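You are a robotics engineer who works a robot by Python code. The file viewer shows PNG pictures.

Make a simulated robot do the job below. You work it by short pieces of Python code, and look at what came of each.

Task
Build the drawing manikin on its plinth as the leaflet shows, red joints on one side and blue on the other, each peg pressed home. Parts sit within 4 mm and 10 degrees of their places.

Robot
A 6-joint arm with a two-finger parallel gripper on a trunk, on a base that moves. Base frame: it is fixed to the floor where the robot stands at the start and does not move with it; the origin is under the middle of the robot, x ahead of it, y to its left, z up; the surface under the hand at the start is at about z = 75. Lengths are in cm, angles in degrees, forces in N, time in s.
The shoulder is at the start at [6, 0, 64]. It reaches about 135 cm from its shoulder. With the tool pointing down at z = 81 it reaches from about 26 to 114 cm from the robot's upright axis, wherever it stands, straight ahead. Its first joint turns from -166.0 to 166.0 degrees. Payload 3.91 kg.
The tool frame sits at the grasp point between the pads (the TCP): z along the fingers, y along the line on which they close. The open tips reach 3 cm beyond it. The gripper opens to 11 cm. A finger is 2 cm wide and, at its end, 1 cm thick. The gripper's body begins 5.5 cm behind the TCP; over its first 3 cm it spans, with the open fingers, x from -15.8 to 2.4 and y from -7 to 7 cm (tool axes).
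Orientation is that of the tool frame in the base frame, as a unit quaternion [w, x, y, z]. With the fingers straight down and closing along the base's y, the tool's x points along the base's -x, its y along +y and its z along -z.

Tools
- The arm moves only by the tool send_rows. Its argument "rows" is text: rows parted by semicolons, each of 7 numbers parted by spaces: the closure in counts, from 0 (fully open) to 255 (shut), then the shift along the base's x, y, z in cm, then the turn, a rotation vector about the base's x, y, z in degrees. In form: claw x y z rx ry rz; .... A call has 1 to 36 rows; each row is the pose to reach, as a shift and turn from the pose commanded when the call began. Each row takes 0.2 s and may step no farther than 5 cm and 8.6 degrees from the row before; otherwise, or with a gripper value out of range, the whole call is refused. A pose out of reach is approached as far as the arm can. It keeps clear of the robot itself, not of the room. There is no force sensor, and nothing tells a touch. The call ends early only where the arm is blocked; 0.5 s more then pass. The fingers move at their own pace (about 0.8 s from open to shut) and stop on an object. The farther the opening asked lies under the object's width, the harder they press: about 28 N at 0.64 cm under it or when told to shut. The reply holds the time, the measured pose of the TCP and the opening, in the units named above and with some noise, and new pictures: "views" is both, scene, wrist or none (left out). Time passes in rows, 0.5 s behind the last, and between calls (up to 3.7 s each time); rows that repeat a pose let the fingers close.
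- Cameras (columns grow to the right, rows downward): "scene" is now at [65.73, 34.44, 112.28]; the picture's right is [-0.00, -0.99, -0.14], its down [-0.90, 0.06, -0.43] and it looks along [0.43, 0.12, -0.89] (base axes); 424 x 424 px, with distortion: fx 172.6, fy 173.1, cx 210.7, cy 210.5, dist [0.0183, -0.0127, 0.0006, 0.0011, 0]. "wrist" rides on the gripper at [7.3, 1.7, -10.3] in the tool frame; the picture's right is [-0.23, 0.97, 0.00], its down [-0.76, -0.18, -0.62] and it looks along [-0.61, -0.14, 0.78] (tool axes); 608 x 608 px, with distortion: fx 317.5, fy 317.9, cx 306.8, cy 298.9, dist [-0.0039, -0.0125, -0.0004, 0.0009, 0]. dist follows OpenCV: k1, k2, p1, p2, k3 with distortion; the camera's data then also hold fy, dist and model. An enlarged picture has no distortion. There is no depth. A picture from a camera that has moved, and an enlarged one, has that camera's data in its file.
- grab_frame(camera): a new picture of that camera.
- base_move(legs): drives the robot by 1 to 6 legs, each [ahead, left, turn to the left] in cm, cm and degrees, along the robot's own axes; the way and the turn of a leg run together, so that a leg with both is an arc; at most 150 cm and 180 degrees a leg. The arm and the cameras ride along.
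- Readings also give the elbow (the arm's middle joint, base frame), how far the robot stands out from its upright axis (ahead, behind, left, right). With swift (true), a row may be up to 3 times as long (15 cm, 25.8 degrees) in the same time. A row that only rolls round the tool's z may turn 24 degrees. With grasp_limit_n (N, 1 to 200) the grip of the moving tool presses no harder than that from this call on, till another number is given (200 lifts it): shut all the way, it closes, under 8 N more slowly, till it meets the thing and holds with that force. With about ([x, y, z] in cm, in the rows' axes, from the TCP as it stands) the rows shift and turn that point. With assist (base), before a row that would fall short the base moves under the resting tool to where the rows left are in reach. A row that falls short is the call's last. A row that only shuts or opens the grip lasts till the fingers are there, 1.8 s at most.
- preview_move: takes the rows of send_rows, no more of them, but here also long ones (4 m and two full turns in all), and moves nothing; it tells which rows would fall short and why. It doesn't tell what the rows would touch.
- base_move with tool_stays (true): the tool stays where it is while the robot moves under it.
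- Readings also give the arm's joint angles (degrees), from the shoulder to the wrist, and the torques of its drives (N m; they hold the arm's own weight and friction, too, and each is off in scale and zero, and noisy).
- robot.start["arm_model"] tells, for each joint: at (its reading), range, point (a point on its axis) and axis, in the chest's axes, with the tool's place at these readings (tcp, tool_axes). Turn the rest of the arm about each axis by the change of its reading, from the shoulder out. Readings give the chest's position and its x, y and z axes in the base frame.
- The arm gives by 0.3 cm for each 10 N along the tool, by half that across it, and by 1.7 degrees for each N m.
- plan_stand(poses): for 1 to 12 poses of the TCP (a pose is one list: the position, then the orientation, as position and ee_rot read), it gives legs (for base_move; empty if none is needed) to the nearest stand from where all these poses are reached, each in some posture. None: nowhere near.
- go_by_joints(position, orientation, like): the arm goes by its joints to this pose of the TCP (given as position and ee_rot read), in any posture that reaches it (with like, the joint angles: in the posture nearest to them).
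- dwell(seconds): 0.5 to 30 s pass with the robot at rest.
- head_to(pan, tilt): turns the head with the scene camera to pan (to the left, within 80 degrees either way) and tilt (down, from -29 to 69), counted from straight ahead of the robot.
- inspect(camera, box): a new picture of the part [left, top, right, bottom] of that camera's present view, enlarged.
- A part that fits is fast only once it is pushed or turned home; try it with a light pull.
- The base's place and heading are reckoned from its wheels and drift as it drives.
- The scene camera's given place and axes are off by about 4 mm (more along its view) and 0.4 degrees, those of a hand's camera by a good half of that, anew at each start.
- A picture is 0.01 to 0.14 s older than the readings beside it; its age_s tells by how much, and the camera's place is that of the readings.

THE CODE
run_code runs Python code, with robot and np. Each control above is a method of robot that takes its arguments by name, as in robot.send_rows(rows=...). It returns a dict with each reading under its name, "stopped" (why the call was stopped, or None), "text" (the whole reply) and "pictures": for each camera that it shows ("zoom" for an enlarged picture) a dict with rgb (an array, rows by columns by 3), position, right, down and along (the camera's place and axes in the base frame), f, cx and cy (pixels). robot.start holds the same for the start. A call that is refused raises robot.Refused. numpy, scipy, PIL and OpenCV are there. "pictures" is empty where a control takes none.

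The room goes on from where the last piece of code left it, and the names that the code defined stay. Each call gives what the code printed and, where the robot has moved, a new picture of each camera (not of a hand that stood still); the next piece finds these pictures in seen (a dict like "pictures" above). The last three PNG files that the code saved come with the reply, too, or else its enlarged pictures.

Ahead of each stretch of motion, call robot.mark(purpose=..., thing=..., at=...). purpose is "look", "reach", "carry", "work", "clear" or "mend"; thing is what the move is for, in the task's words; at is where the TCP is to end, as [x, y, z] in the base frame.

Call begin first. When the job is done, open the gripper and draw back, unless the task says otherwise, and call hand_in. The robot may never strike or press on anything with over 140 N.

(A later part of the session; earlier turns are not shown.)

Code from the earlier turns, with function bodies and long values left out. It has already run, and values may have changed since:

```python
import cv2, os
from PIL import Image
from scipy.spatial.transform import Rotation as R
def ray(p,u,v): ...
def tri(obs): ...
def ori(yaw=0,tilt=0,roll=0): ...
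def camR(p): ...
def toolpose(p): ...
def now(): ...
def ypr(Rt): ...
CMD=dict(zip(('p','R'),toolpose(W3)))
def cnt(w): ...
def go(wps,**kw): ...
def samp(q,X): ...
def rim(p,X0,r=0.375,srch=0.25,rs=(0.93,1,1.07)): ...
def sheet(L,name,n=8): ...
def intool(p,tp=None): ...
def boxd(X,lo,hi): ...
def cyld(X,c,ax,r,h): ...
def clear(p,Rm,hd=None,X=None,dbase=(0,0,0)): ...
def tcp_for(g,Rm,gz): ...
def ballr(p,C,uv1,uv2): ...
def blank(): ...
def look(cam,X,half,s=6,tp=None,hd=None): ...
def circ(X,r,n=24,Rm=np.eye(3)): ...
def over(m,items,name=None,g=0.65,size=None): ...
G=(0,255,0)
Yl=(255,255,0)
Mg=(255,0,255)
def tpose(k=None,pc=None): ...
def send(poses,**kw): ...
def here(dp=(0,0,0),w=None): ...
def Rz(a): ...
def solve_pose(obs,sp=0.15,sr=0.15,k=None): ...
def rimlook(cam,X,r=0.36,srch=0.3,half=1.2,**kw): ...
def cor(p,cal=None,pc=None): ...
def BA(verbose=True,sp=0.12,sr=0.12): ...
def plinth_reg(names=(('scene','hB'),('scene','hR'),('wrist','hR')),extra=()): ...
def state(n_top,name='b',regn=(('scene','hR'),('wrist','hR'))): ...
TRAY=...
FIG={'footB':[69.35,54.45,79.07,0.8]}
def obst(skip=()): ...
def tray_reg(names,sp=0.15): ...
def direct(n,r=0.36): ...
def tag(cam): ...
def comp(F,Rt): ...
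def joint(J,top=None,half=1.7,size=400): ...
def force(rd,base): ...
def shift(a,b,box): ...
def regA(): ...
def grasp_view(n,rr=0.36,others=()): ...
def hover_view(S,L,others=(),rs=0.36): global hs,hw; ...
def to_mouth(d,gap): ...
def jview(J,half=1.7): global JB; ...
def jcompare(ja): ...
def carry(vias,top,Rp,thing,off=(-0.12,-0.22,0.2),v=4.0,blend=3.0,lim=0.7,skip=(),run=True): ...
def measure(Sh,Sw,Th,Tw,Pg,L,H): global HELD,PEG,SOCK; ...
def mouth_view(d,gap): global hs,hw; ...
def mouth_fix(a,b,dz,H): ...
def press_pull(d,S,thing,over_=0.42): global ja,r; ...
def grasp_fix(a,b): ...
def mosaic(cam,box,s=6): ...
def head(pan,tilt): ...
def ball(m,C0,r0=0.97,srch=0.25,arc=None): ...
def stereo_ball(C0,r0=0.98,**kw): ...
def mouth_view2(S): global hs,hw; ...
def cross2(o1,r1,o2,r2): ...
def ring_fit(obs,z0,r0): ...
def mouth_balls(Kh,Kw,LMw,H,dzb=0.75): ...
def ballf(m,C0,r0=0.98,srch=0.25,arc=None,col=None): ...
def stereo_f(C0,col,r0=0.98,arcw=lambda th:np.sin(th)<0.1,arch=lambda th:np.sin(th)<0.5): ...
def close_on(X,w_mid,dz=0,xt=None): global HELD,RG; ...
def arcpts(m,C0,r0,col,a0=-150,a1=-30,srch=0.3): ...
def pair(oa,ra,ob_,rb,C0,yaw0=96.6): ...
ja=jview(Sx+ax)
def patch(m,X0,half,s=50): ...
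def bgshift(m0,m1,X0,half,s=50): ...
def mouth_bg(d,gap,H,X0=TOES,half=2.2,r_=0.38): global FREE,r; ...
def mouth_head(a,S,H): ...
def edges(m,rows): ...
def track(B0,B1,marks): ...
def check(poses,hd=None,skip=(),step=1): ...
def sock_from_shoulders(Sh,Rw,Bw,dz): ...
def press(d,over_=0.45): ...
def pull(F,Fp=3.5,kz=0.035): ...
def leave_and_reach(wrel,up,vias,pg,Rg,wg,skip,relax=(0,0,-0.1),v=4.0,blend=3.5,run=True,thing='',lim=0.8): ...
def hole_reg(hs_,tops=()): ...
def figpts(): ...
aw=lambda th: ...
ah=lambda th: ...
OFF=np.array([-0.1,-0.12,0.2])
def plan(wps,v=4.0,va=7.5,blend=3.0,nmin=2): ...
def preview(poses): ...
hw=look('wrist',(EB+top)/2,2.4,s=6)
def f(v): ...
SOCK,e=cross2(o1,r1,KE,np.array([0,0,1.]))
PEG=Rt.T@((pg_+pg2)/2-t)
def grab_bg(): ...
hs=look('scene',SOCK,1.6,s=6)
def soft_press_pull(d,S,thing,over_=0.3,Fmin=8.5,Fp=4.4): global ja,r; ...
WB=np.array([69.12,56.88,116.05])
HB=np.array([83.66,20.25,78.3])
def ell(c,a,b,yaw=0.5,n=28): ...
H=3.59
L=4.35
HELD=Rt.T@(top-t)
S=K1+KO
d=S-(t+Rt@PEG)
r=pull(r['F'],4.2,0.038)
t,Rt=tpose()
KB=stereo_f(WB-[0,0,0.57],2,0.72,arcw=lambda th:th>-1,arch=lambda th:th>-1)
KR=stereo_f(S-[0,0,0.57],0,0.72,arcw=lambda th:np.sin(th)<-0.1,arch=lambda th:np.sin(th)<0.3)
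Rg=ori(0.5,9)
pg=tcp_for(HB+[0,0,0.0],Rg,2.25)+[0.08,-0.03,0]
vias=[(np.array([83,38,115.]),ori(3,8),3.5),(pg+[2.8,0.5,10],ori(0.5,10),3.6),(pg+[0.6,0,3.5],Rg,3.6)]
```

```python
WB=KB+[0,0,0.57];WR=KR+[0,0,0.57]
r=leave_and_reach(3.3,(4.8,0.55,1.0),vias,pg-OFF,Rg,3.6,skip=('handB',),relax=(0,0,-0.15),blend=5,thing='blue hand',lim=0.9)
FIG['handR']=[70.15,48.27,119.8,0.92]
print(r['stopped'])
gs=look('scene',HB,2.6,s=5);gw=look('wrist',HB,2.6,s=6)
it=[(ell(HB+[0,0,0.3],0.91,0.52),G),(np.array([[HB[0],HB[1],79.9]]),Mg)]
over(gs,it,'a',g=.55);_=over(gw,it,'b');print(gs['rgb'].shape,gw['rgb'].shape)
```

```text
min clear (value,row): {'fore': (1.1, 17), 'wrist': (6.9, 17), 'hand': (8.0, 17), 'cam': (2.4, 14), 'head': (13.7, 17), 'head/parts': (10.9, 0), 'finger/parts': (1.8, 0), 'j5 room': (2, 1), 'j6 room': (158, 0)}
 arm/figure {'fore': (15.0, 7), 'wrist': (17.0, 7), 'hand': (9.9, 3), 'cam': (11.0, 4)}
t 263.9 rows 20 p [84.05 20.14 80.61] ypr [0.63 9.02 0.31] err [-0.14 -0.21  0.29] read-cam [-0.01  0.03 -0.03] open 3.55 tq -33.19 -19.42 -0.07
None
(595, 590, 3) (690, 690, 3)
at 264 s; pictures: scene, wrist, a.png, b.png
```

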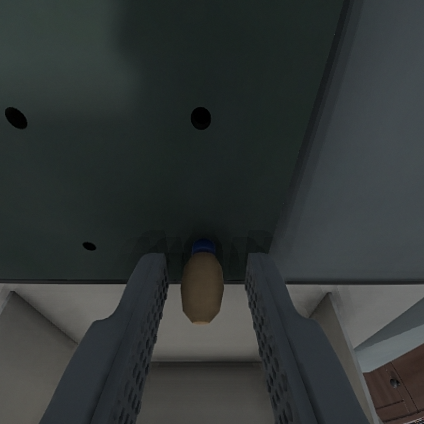

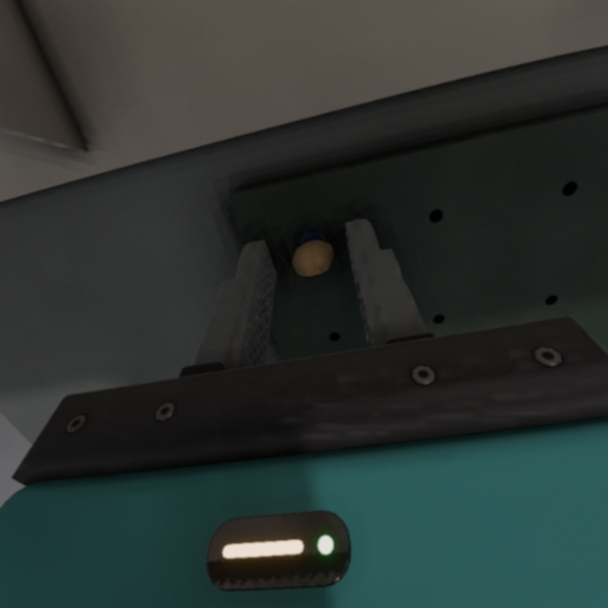

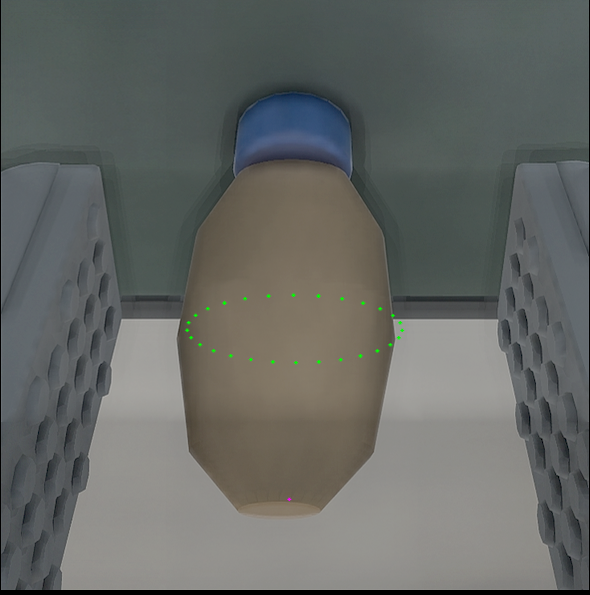

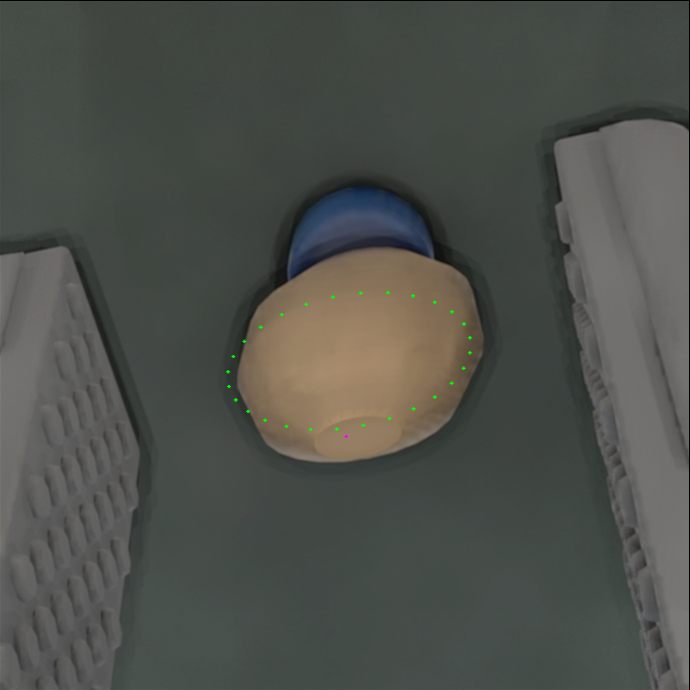

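```python
t,Rt=tpose()
X,e=tri([(cor(gs),279,508),(cor(gw),358,437)]);print('top',X,e,Rt.T@(X-t))
assert abs((Rt.T@(X-t))[1])<0.4
r=close_on(X,2.5,-0.15,xt=0.3);print(r['opening'],HELD);TRAY.pop('handB')
t,Rt=tpose();top=t+Rt@HELD
gs=look('scene',top-[0,0,1.6],2.6,s=5);gw=look('wrist',top-[0,0,1.6],2.6,s=6)
it=[(ell(top-[0,0,1.3],0.91,0.52),G),(ell(top,0.3,0.16),Mg)]
over(gs,it,'a',g=.55);_=over(gw,it,'b')
```

```text
top [83.66 20.33 79.96] [0.01, 0.01] [0.28 0.19 0.71]
t 265.0 rows 2 p [84.05 20.42 80.3 ] ypr [0.53 8.99 0.12] err [-0.16 -0.11  0.13] read-cam [-0.09 -0.07  0.12] open 1.67 tq -32.64 -20.0 -0.01
1.67 [0.32 0.   0.56]
at 265 s; pictures: scene, wrist, a.png, b.png
```

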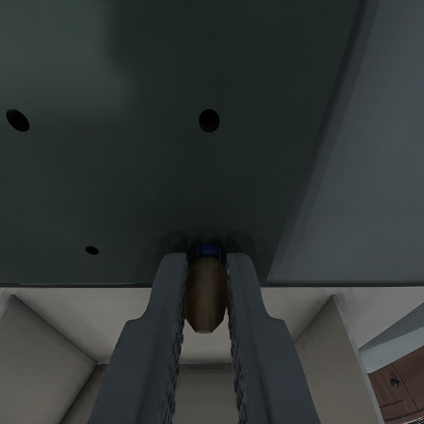

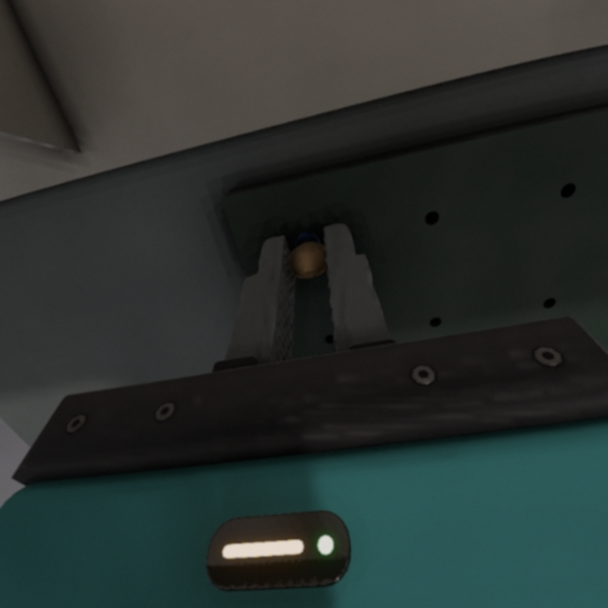

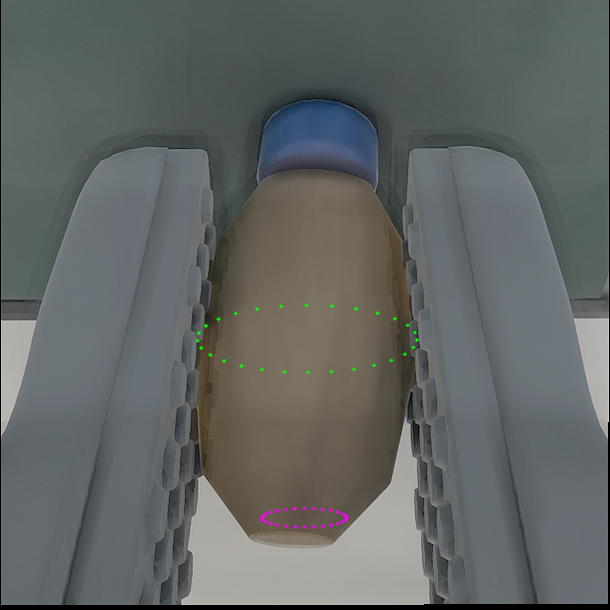

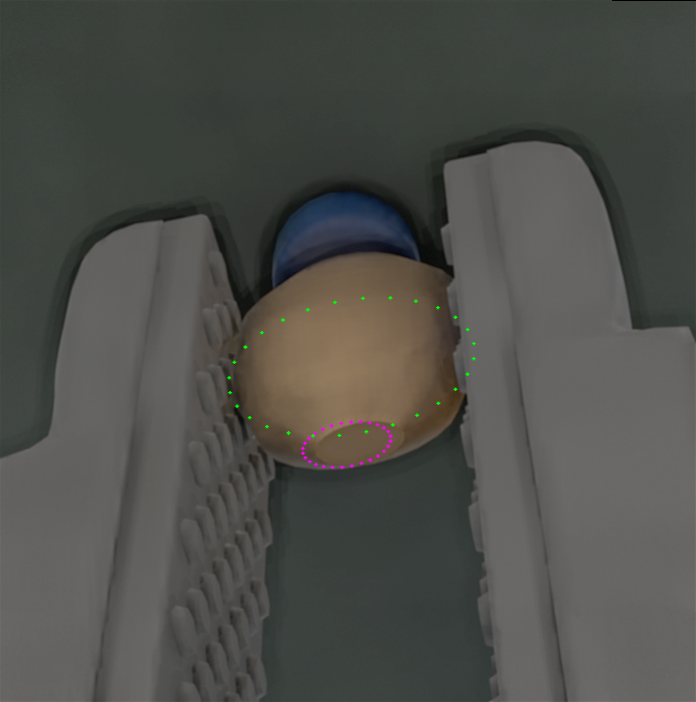

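```python
top,e=tri([(cor(gs),291,540),(cor(gw),359,443)]);HELD=Rt.T@(top-t);print(HELD,e)
S=WB+[0,0,0.0];Rp=ori(6.6,8.6);top_t=S+[0,0,H+1.95];off=np.array((-0.08,-0.05,0.2))
pp_=top_t-Rp@HELD-off
cv_=[(CMD['p']+[0.1,0,3.5],None),(CMD['p']+[3,1.0,11],None),(np.array([83.5,46,116.]),ori(4,8)),(('rel',[5.8,-0.7,1.0]),ori(6.6,6.5))]
vv=[(pp_+np.array(p[1]) if isinstance(p,tuple) else p,Rm,None) for p,Rm in cv_]
rows=plan(vv+[(pp_,Rp,None)],v=4,blend=5)
for p,Rm,w in rows[-6:]: print((p+Rm@HELD+off-[0,0,L+0.27]-S).round(2),np.round(ypr(Rm),1),clear(p+off,Rm)[1])
preview(rows)
r=carry(cv_,top_t,Rp,'blue hand',off=off,blend=5);FREE=r;print(r['stopped'],r['joint angles'])
top=hover_view(S,L+0.27)
ht=look('scene',top,1.2,s=6);_=over(ht,[(ell(top,0.3,0.16,6.7),G)],'c',g=.55);print(hs['rgb'].shape,hw['rgb'].shape,ht['rgb'].shape)
```

```text
[0.39 0.1  0.45] [0.01, 0.01]
[11.29 -7.64 -2.79] [4.8 7.5 0. ] [-18, 5, 0, 73, 2, 110, 13]
[ 9.22 -5.01 -1.01] [5.5 7.1 0. ] [-21, 4, 0, 71, 2, 111, 16]
[ 7.13 -2.39  0.75] [ 6.2  6.8 -0. ] [-24, 4, 0, 70, 2, 113, 18]
[ 4.38 -0.66  1.54] [ 6.6  7.1 -0. ] [-26, 2, 0, 71, 3, 114, 21]
[ 1.3  -0.16  1.14] [ 6.6  8.1 -0. ] [-28, 0, 0, 74, 3, 114, 22]
[0.   0.   0.92] [ 6.6  8.6 -0. ] [-29, -1, 0, 75, 3, 114, 23]
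19 every row is in reach
min clear (value,row): {'fore': (2.5, 0), 'wrist': (6.9, 0), 'hand': (8.4, 0), 'cam': (2.1, 1), 'head': (14.1, 0), 'head/parts': (9.4, 18), 'finger/parts': (2.9, 18), 'j5 room': (1, 18), 'j6 room': (149, 18)}
 arm/figure {'fore': (9.4, 10), 'wrist': (13.2, 9), 'hand': (7.8, 18), 'cam': (5.8, 10)}
t 269.8 rows 19 p [ 69.61  56.96 122.02] ypr [6.69 8.6  0.12] err [-0.07  0.11  0.15] read-cam [-0.   -0.   -0.08] open 1.66 tq -22.65 -19.44 -0.12
None [-28.9, -1.0, 0.0, 75.4, 3.6, 113.2, 23.3]
(408, 408, 3) (762, 762, 3) (414, 414, 3)
at 270 s; pictures: scene, wrist, a.png, b.png, c.png
```

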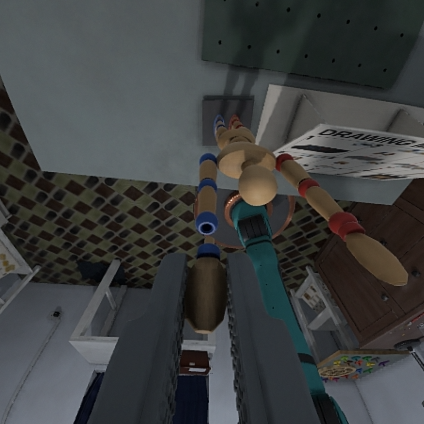

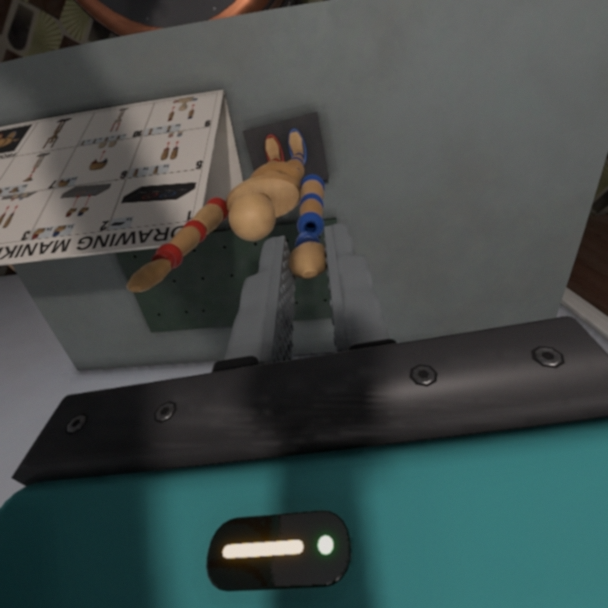

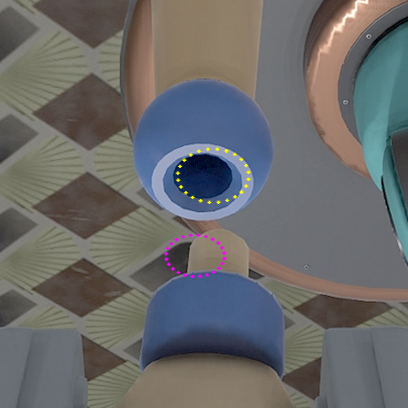

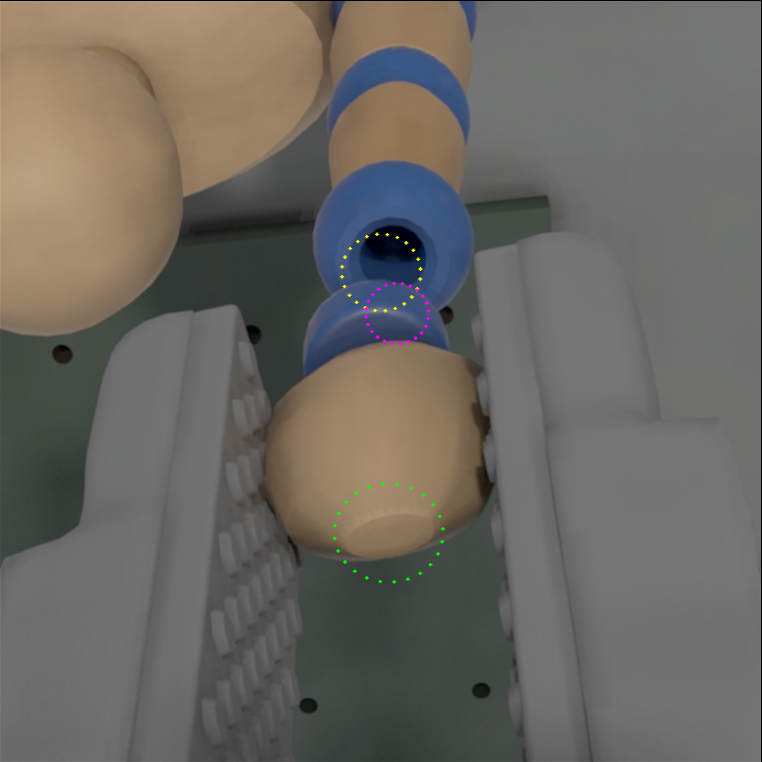

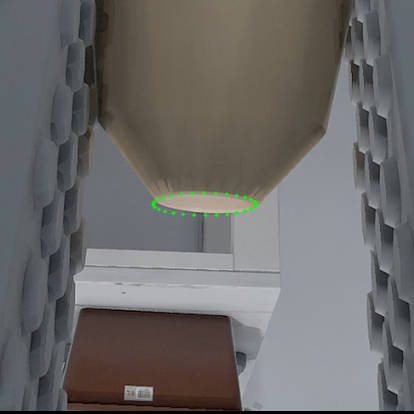

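```python
d=measure((202,183),(392,260),(207,204),(390,535),(219,258),L,H)
K0=stereo_f(SOCK-[0,0,0.57],2,0.72,arcw=lambda th:np.sin(th)<0.3,arch=lambda th:np.sin(th)<0.6);print(K0-SOCK)
t,Rt=tpose();top=t+Rt@HELD;peg=t+Rt@PEG;ax=(peg-top)/L;print('lean deg',np.degrees(Rz(6.6).T@ax)[:2])
it=[(circ(SOCK,0.38),Yl),(circ(top+ax*H,0.6),G),(circ(top+ax*(H-0.55),0.6),G),(circ(peg,0.27),Mg)]
Image.fromarray(np.hstack([over(hs,it,g=.55,size=500),over(hw,it,size=500)])).save('a.png')
```

```text
socket [ 69.04  56.95 116.15] [0.01, 0.01] top [ 69.17  57.01 121.64] [0.01, 0.01] held [0.37 0.09 0.44] lean [-0.04 -0.22 -4.35] d [-0.13  0.17 -1.9 ]
ball [ 69.04  56.96 115.55] [0.01, 0.01] 63 59
[-0.01  0.   -0.6 ]
lean deg [-0.32 -2.89]
at 270 s; pictures: a.png
```

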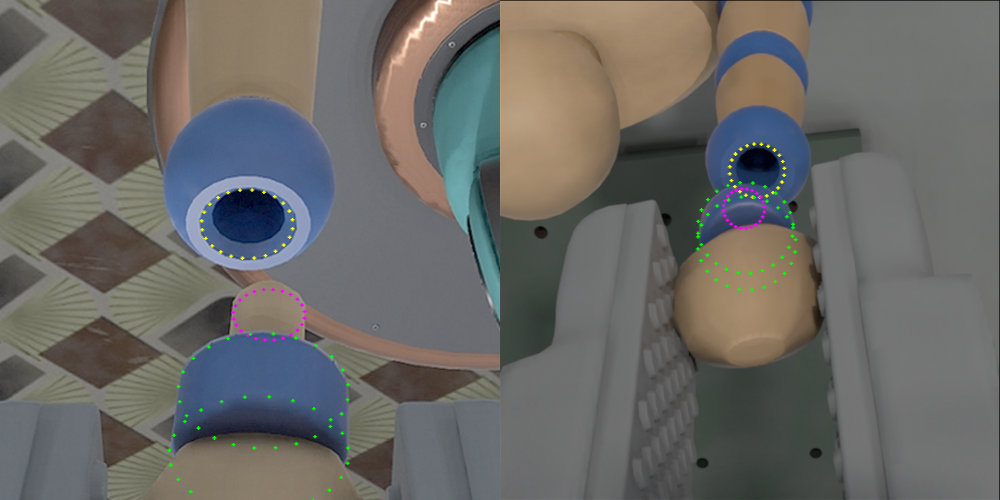

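```python
KO=SOCK-K0
Q=R.from_rotvec(np.radians(2.8)*Rz(6.6)[:,0]).as_matrix();Rn=Q@Rt
tn=SOCK-Rn@PEG;tn[2]=SOCK[2]+H+1.3-(Rn@HELD)[2];dd=tn-t;print(dd,(Rn@(PEG-HELD))/L)
Qh=R.from_rotvec(np.radians(1.9)*Rz(6.6)[:,0]).as_matrix()
rows=[(CMD['p']+dd*[.7,.7,.5],Qh@CMD['R'],0),(CMD['p']+dd,Q@CMD['R'],0)]
preview(rows)
r=send(rows);FREE=r
t,Rt=tpose();K1=stereo_f(K0,2,0.72,arcw=lambda th:np.sin(th)<0.1,arch=lambda th:np.sin(th)<0.4);S=K1+KO
d=S-(t+Rt@PEG);d[2]=S[2]+H-(t+Rt@HELD)[2];print(S,d,np.degrees(Rt@(PEG-HELD)/L)[:2]);mouth_view2(S)
```

```text
[-0.1  -0.06 -0.6 ] [-0.01 -0.   -1.  ]
2 every row is in reach
t 270.6 rows 2 p [ 69.42  56.76 121.39] ypr [7.12 8.19 2.92] err [-0.17 -0.03  0.13] read-cam [-0.01 -0.02  0.09] open 1.66 tq -21.93 -19.24 -0.09
ball [ 69.02  56.96 115.47] [0.01, 0.01] 66 63
[ 69.03  56.95 116.07] [ 0.05  0.14 -1.35] [ 0.08 -0.1 ]
at 271 s; pictures: scene, wrist, a.png
```

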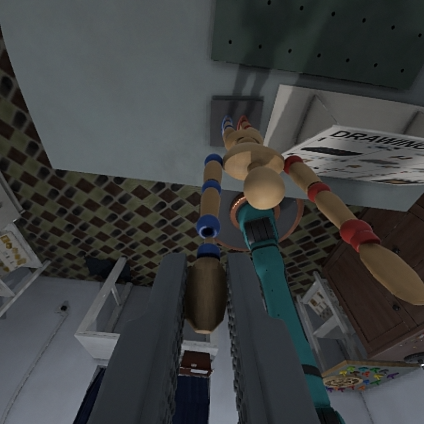

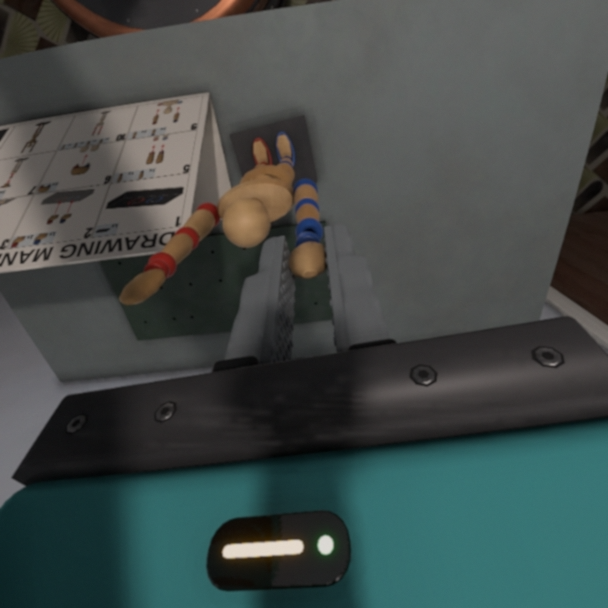

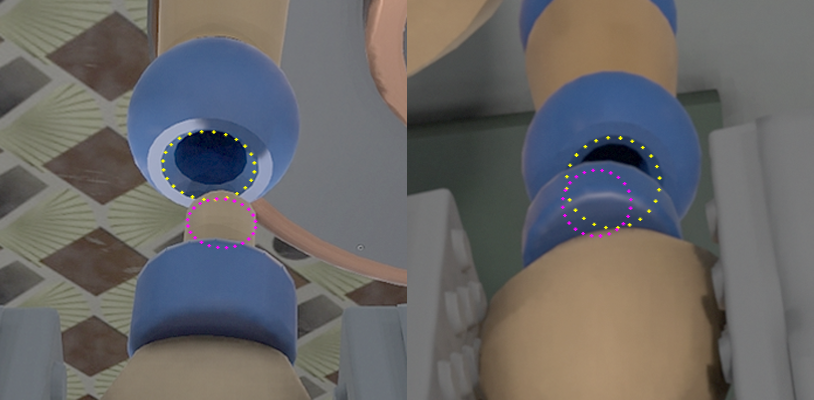

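```python
d[1]-=0.01
soft_press_pull(d,S,'blue hand',0.42,Fmin=8.4,Fp=5.6)
```

```text
t 271.9 rows 6 p [ 69.35  56.8  120.16] ypr [7.17 8.16 2.95] err [-0.25 -0.13  0.67] read-cam [ 0.15  0.02 -0.12] open 1.69 tq -17.18 -16.23 -0.2
press force [-0.4  0.6  7. ]
t 272.2 rows 1 p [ 69.36  56.8  120.15] ypr [7.15 8.19 2.93] err [-0.23 -0.13  0.78] read-cam [ 0.15  0.03 -0.12] open 1.69 tq -17.06 -14.36 -0.31
press force [-0.2  0.8  9.8]
went down 1.24 of 1.35
t 273.1 rows 2 p [ 69.57  56.68 120.16] ypr [7.09 8.3  2.73] err [-0.07 -0.25  0.21] read-cam [ 0.05  0.02 -0.01] open 1.69 tq -22.63 -20.79 -0.05
pull force [-0.1 -0.6 -2.7]
at 273 s; pictures: scene, wrist, a.png
```

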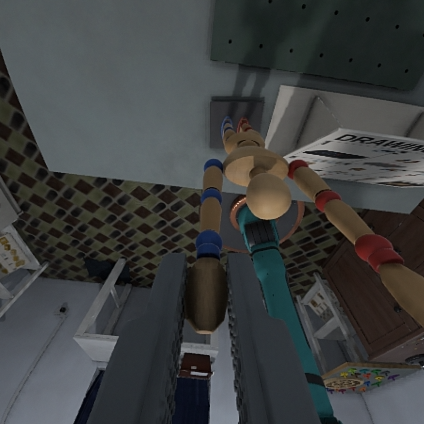

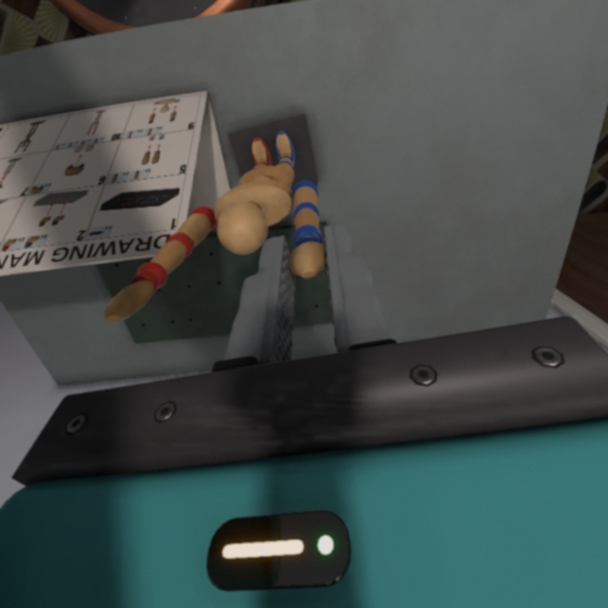

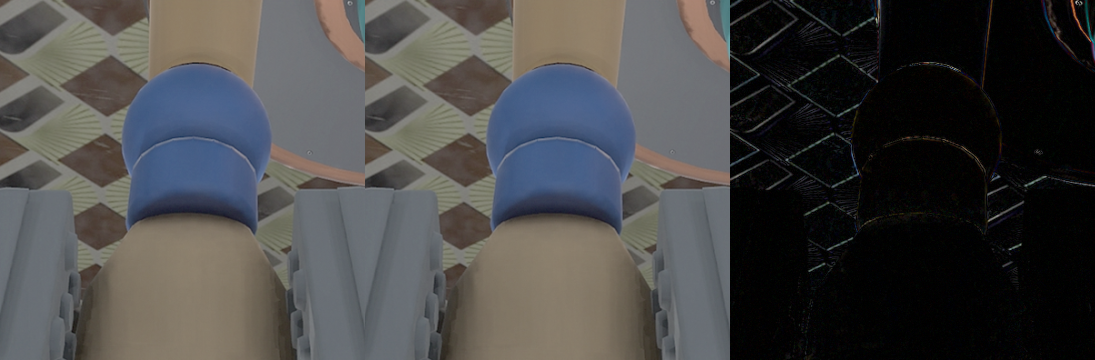

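```python
r=pull(r['F'],4.8,0.038);jcompare(ja)
```

```text
t 273.4 rows 1 p [ 69.57  56.68 120.16] ypr [7.09 8.3  2.73] err [-0.07 -0.24  0.13] read-cam [ 0.04  0.02 -0.01] open 1.69 tq -23.39 -20.87 -0.23
pull force [-0.6 -0.7 -3.3]
at 273 s; pictures: scene, wrist, a.png
```

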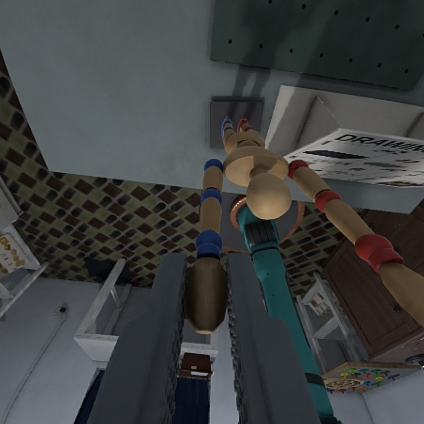

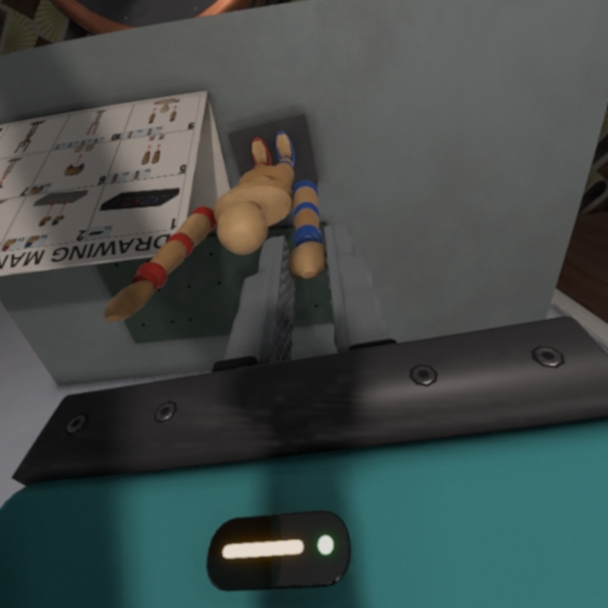

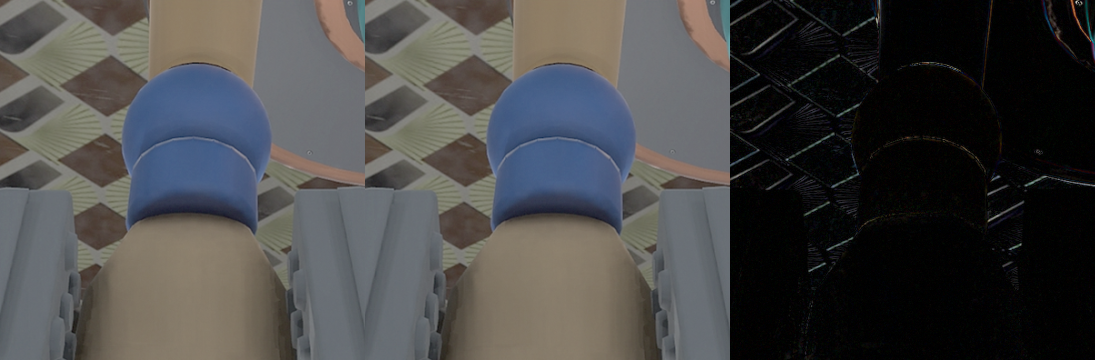

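```python
r=pull(r['F'],6.2,0.038);jcompare(ja)
```

```text
t 273.7 rows 1 p [ 69.55  56.66 120.18] ypr [7.08 8.31 2.7 ] err [-0.1  -0.26  0.04] read-cam [ 0.05  0.03 -0.01] open 1.69 tq -25.15 -22.51 -0.07
pull force [-0.  -1.3 -6.5]
at 274 s; pictures: scene, wrist, a.png
```

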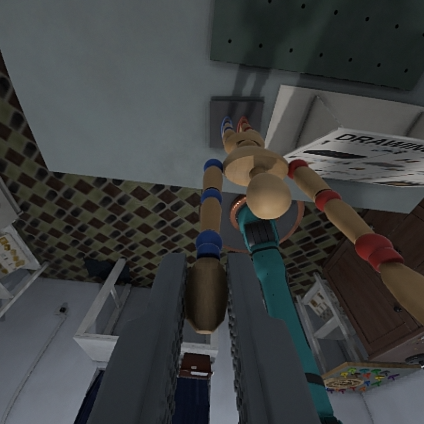

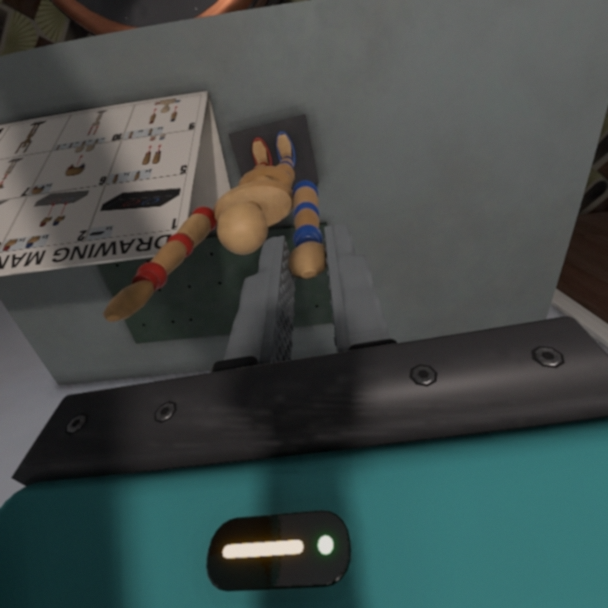

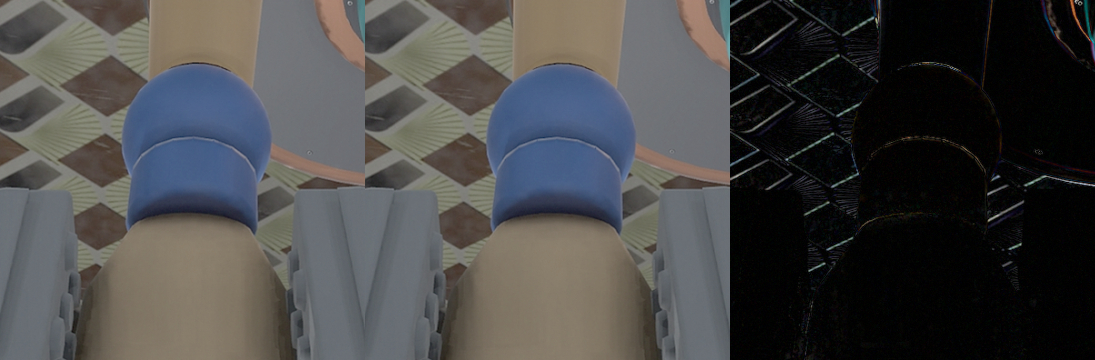

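```python
relax=np.array([0,0.03,-0.2]);rows=[here(relax,2.5),here(relax,3.4)]
sv=dict(CMD);CMD.update(p=rows[-1][0],w=3.4);c0=CMD['p'].copy();pe=np.array([85,60.5,119.5])
rows+=plan([(c0+[5,0.6,0.3],None,3.4),(pe,ori(14,8,0),11)],v=4,blend=4);CMD.update(sv)
FIG['handB']=[69.1,56.9,119.8,0.92]
ok=check(rows[3:]);preview(rows)
assert ok>0.9
robot.mark(purpose='clear',thing='manikin',at=[float(x) for x in pe])
r=send(rows);print(r['stopped'],r['opening'])
m=look('scene',np.array([69.6,52.55,101.]),25,s=6);print(m['rgb'].shape)
Image.fromarray(over(m,[],g=.6)[::-1,::-1]).save('a.png')
```

```text
min clear (value,row): {'fore': (28.4, 4), 'wrist': (34.2, 0), 'hand': (24.8, 0), 'cam': (31.0, 1), 'head': (25.0, 0), 'head/parts': (10.1, 0), 'finger/parts': (3.6, 0), 'j5 room': (1, 4), 'j6 room': (151, 0)}
 arm/figure {'fore': (9.1, 4), 'wrist': (16.5, 0), 'hand': (6.7, 0), 'cam': (9.3, 0)}
8 every row is in reach
t 275.9 rows 8 p [ 84.95  60.29 119.68] ypr [14.29  7.94  0.19] err [-0.05 -0.21  0.18] read-cam [0.02 0.05 0.09] open 10.97 tq -38.19 -19.5 -0.05
None 10.97
(1704, 1698, 3)
at 276 s; pictures: scene, wrist, a.png
```

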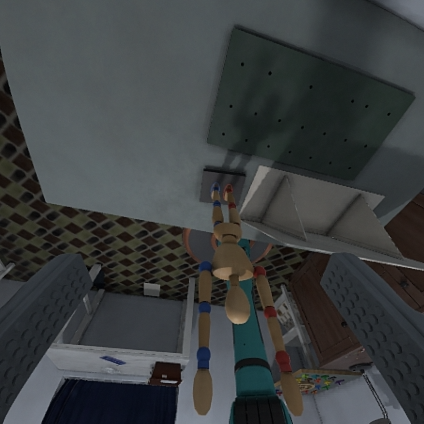

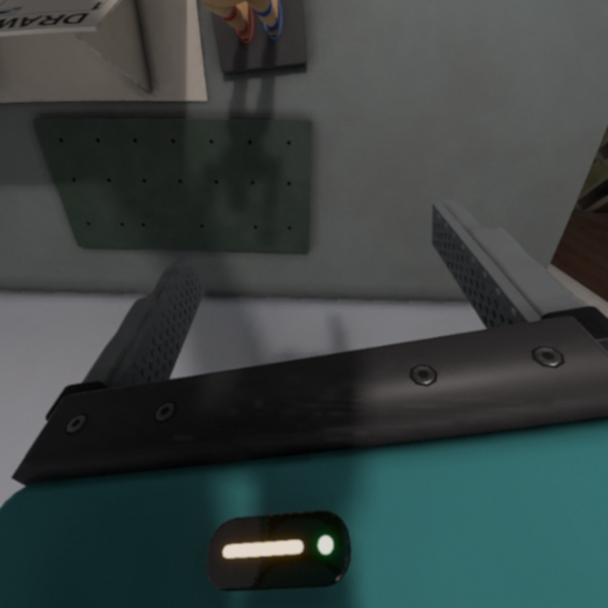

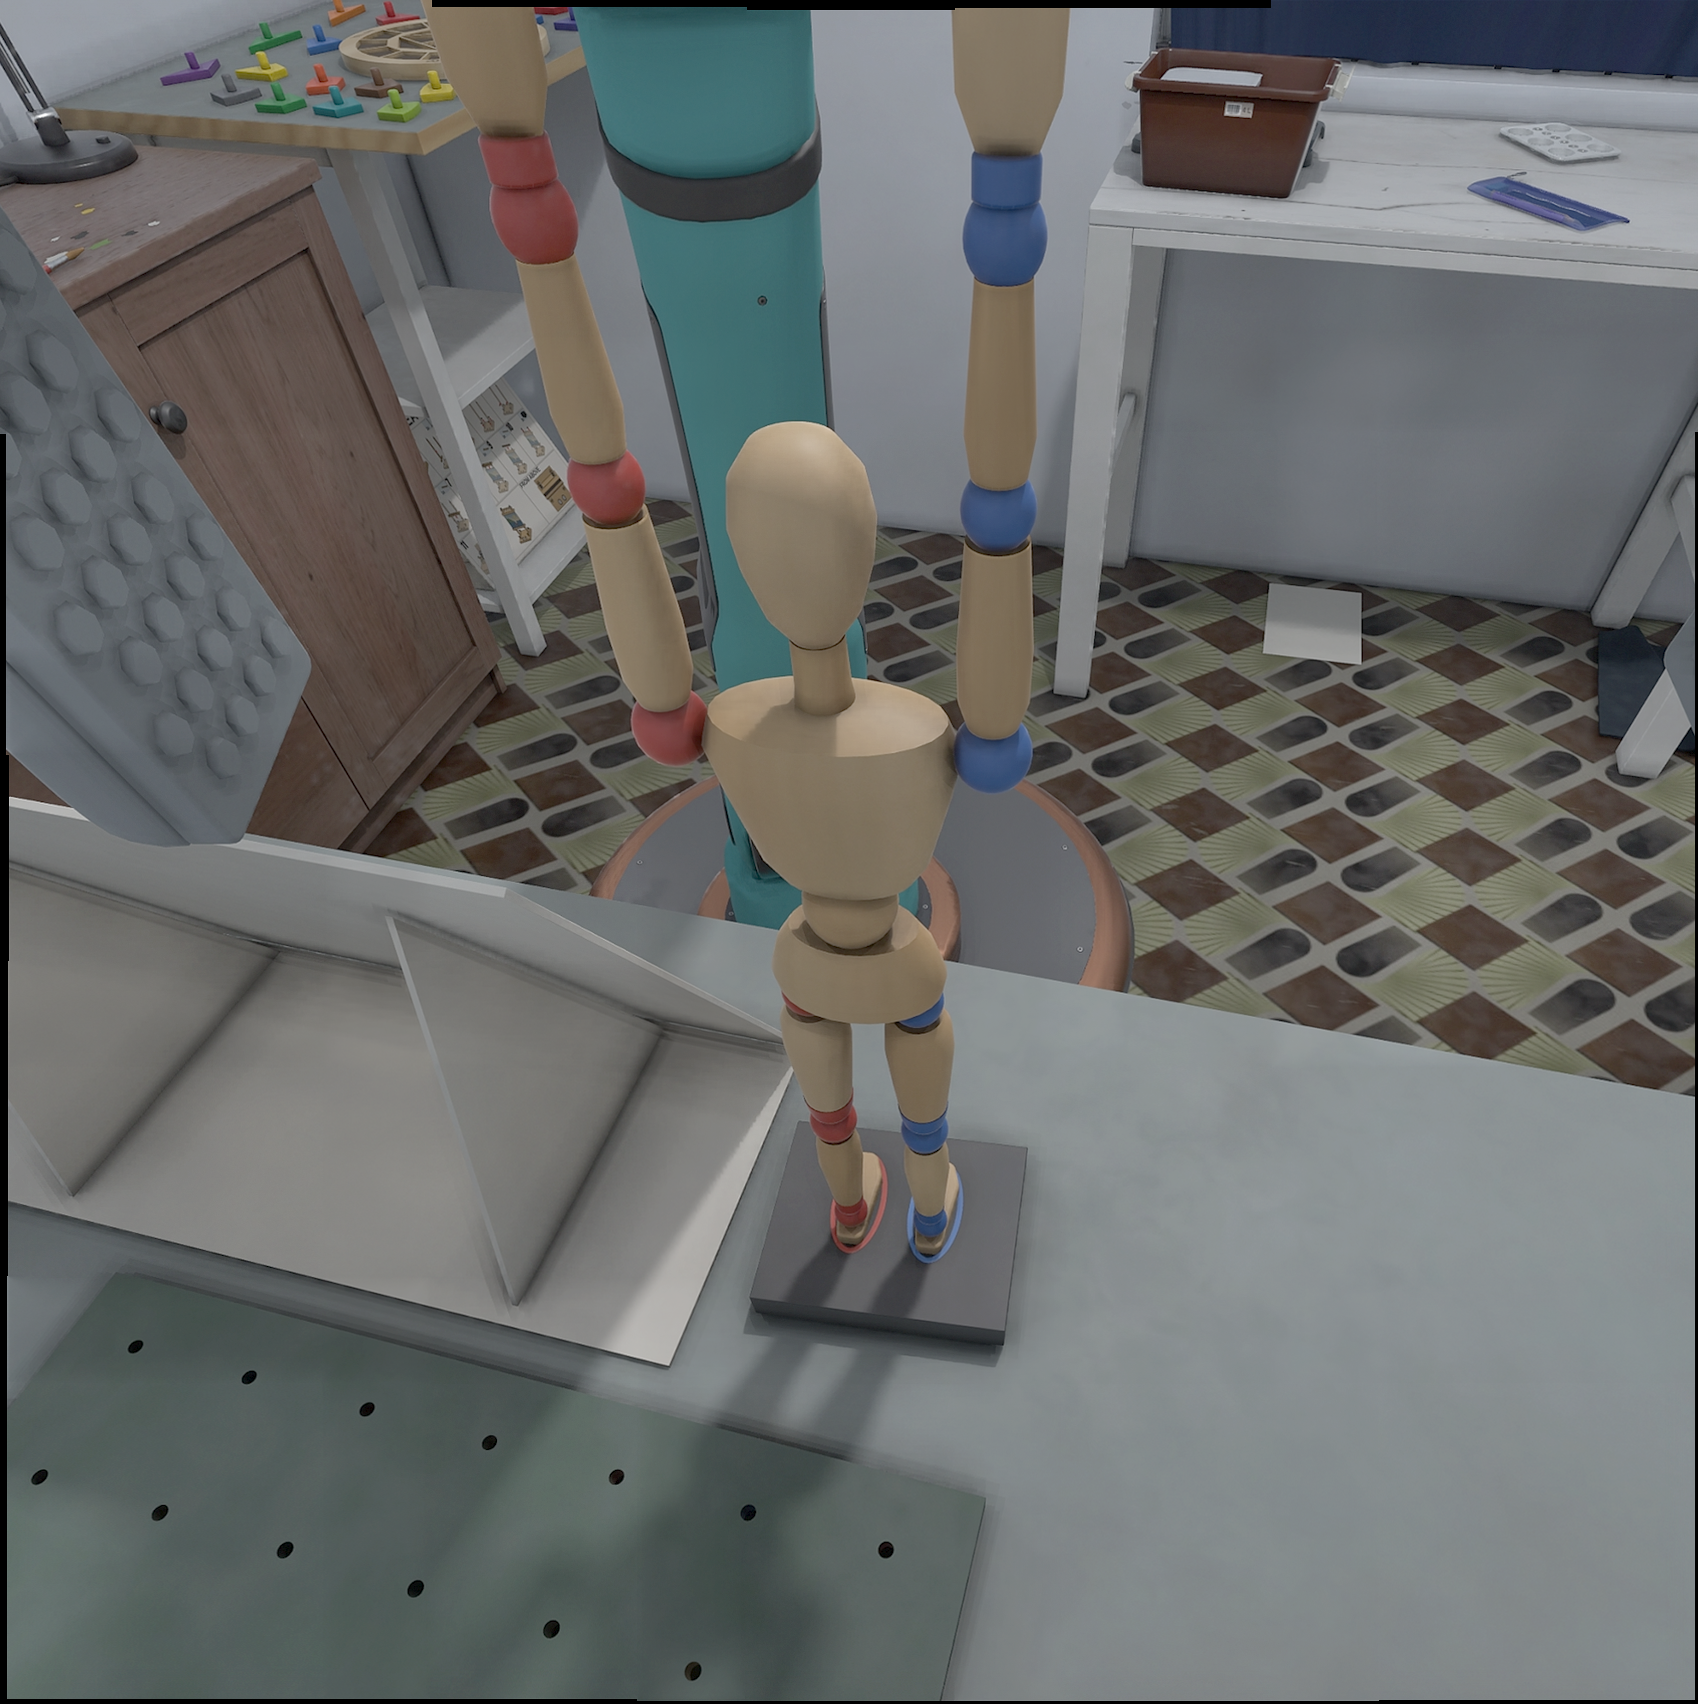

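```python
m=mosaic('scene',[170,235,325,424],6)
def axis_(x,y,z0,z1): return np.c_[np.full(25,x),np.full(25,y),np.linspace(z0,z1,25)]
it=[(axis_(70.08,48.3,104.9,119.7),G),(axis_(69.1,56.85,104.9,119.7),G),(axis_(69.57,52.55,96,112.7),G)]
Image.fromarray(over(m,it,g=.6)[::-1,::-1]).save('a.png')
m2=mosaic('scene',[192,160,268,262],6)
it=[(axis_(69.8,50.65,77,93.6),G),(axis_(69.36,54.45,77,93.6),G)]
im=over(m2,it,g=.6)[::-1,::-1];Image.fromarray(cv2.resize(im,None,fx=1.6,fy=1.6,interpolation=cv2.INTER_CUBIC)).save('b.png')
q=cor(m)
for n,C,col,r0 in (('wristR',[70.08,48.3,115.55],0,0.72),('wristB',[69.1,56.85,115.55],2,0.72),('elbowR',[70.08,48.3,111.0],0,0.81),('elbowB',[69.1,56.85,111.0],2,0.81),('shR',[70.07,48.25,104.95],0,0.98),('shB',[69.09,56.82,104.95],2,0.98)):
    a=look('scene',np.array(C),1.5);u,n_=ballf(a,np.array(C),r0,0.3,None,col);o,dv=ray(cor(a),*u);dv=dv/np.linalg.norm(dv);v=np.array(C)-o
    print(n,(o+dv*(v@dv)-C).round(2),n_)
```

```text
wristR [-0.01 -0.01  0.05] 69
wristB [-0.01 -0.03  0.06] 73
elbowR [-0.02 -0.01  0.05] 75
elbowB [ 0.   -0.03  0.  ] 70
shR [ 0.    0.03 -0.03] 59
shB [ 0.03  0.   -0.04] 50
at 276 s; pictures: a.png, b.png
```

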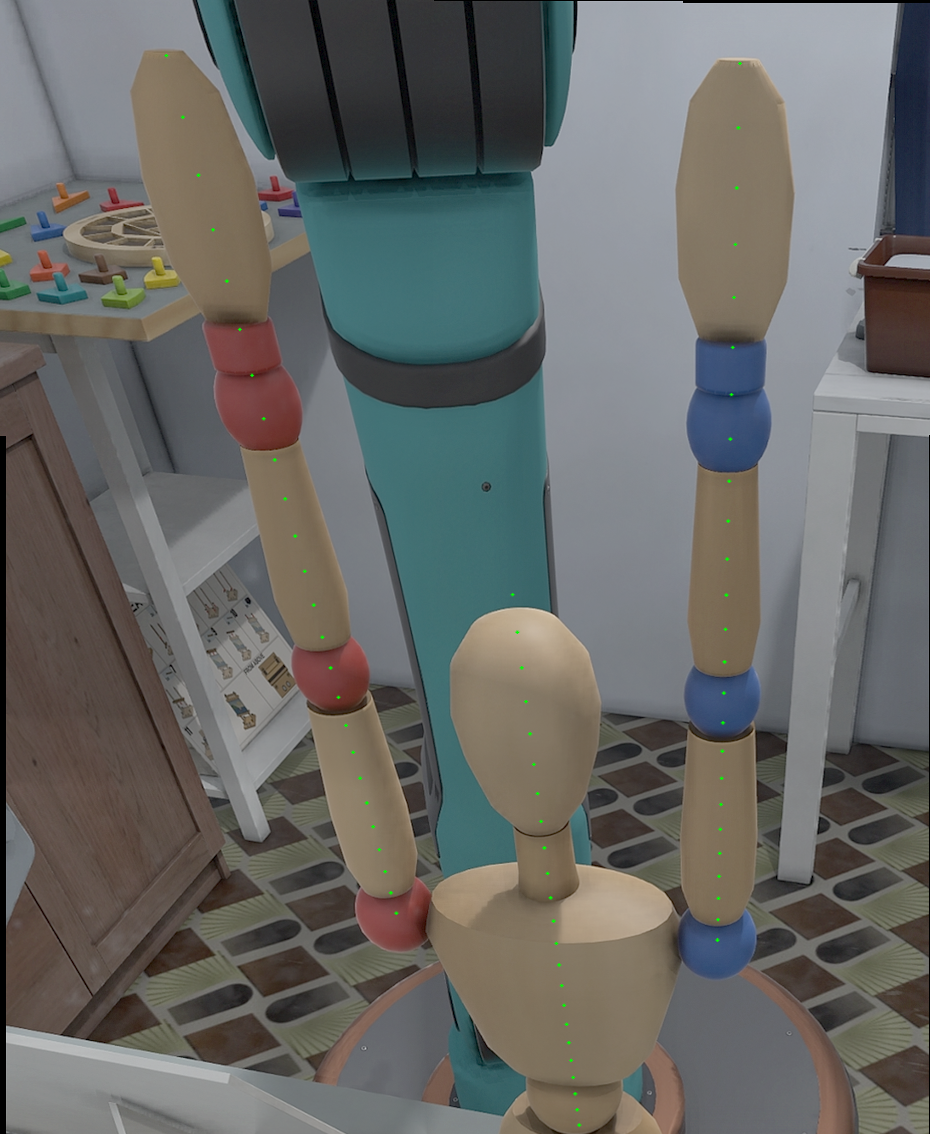

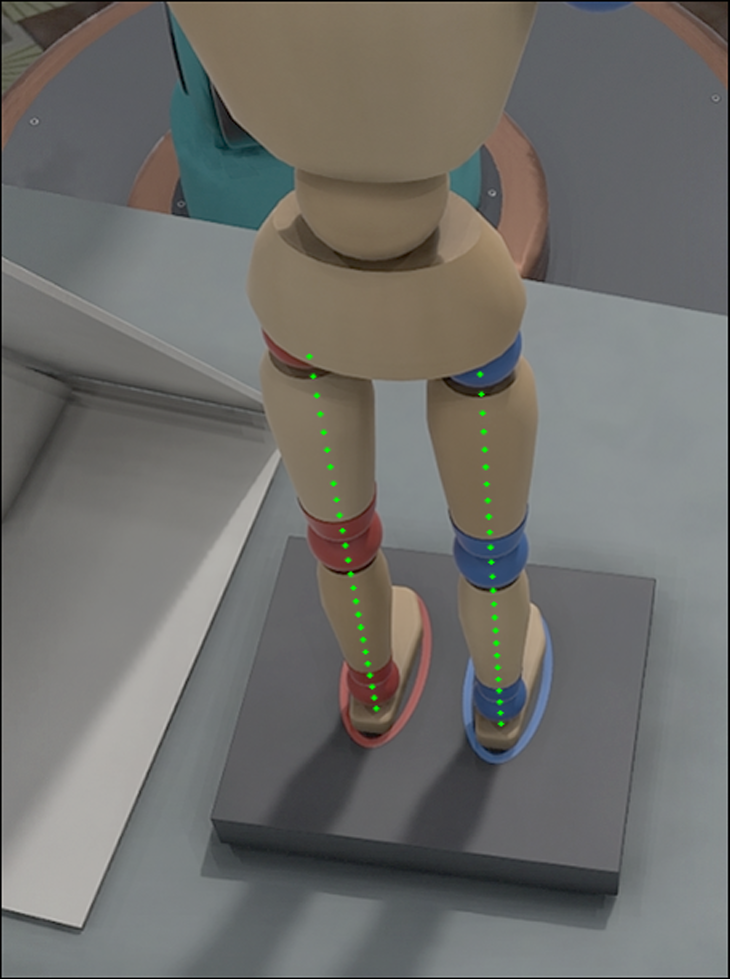

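Request:
hand_in()

```text
Handed in.
```

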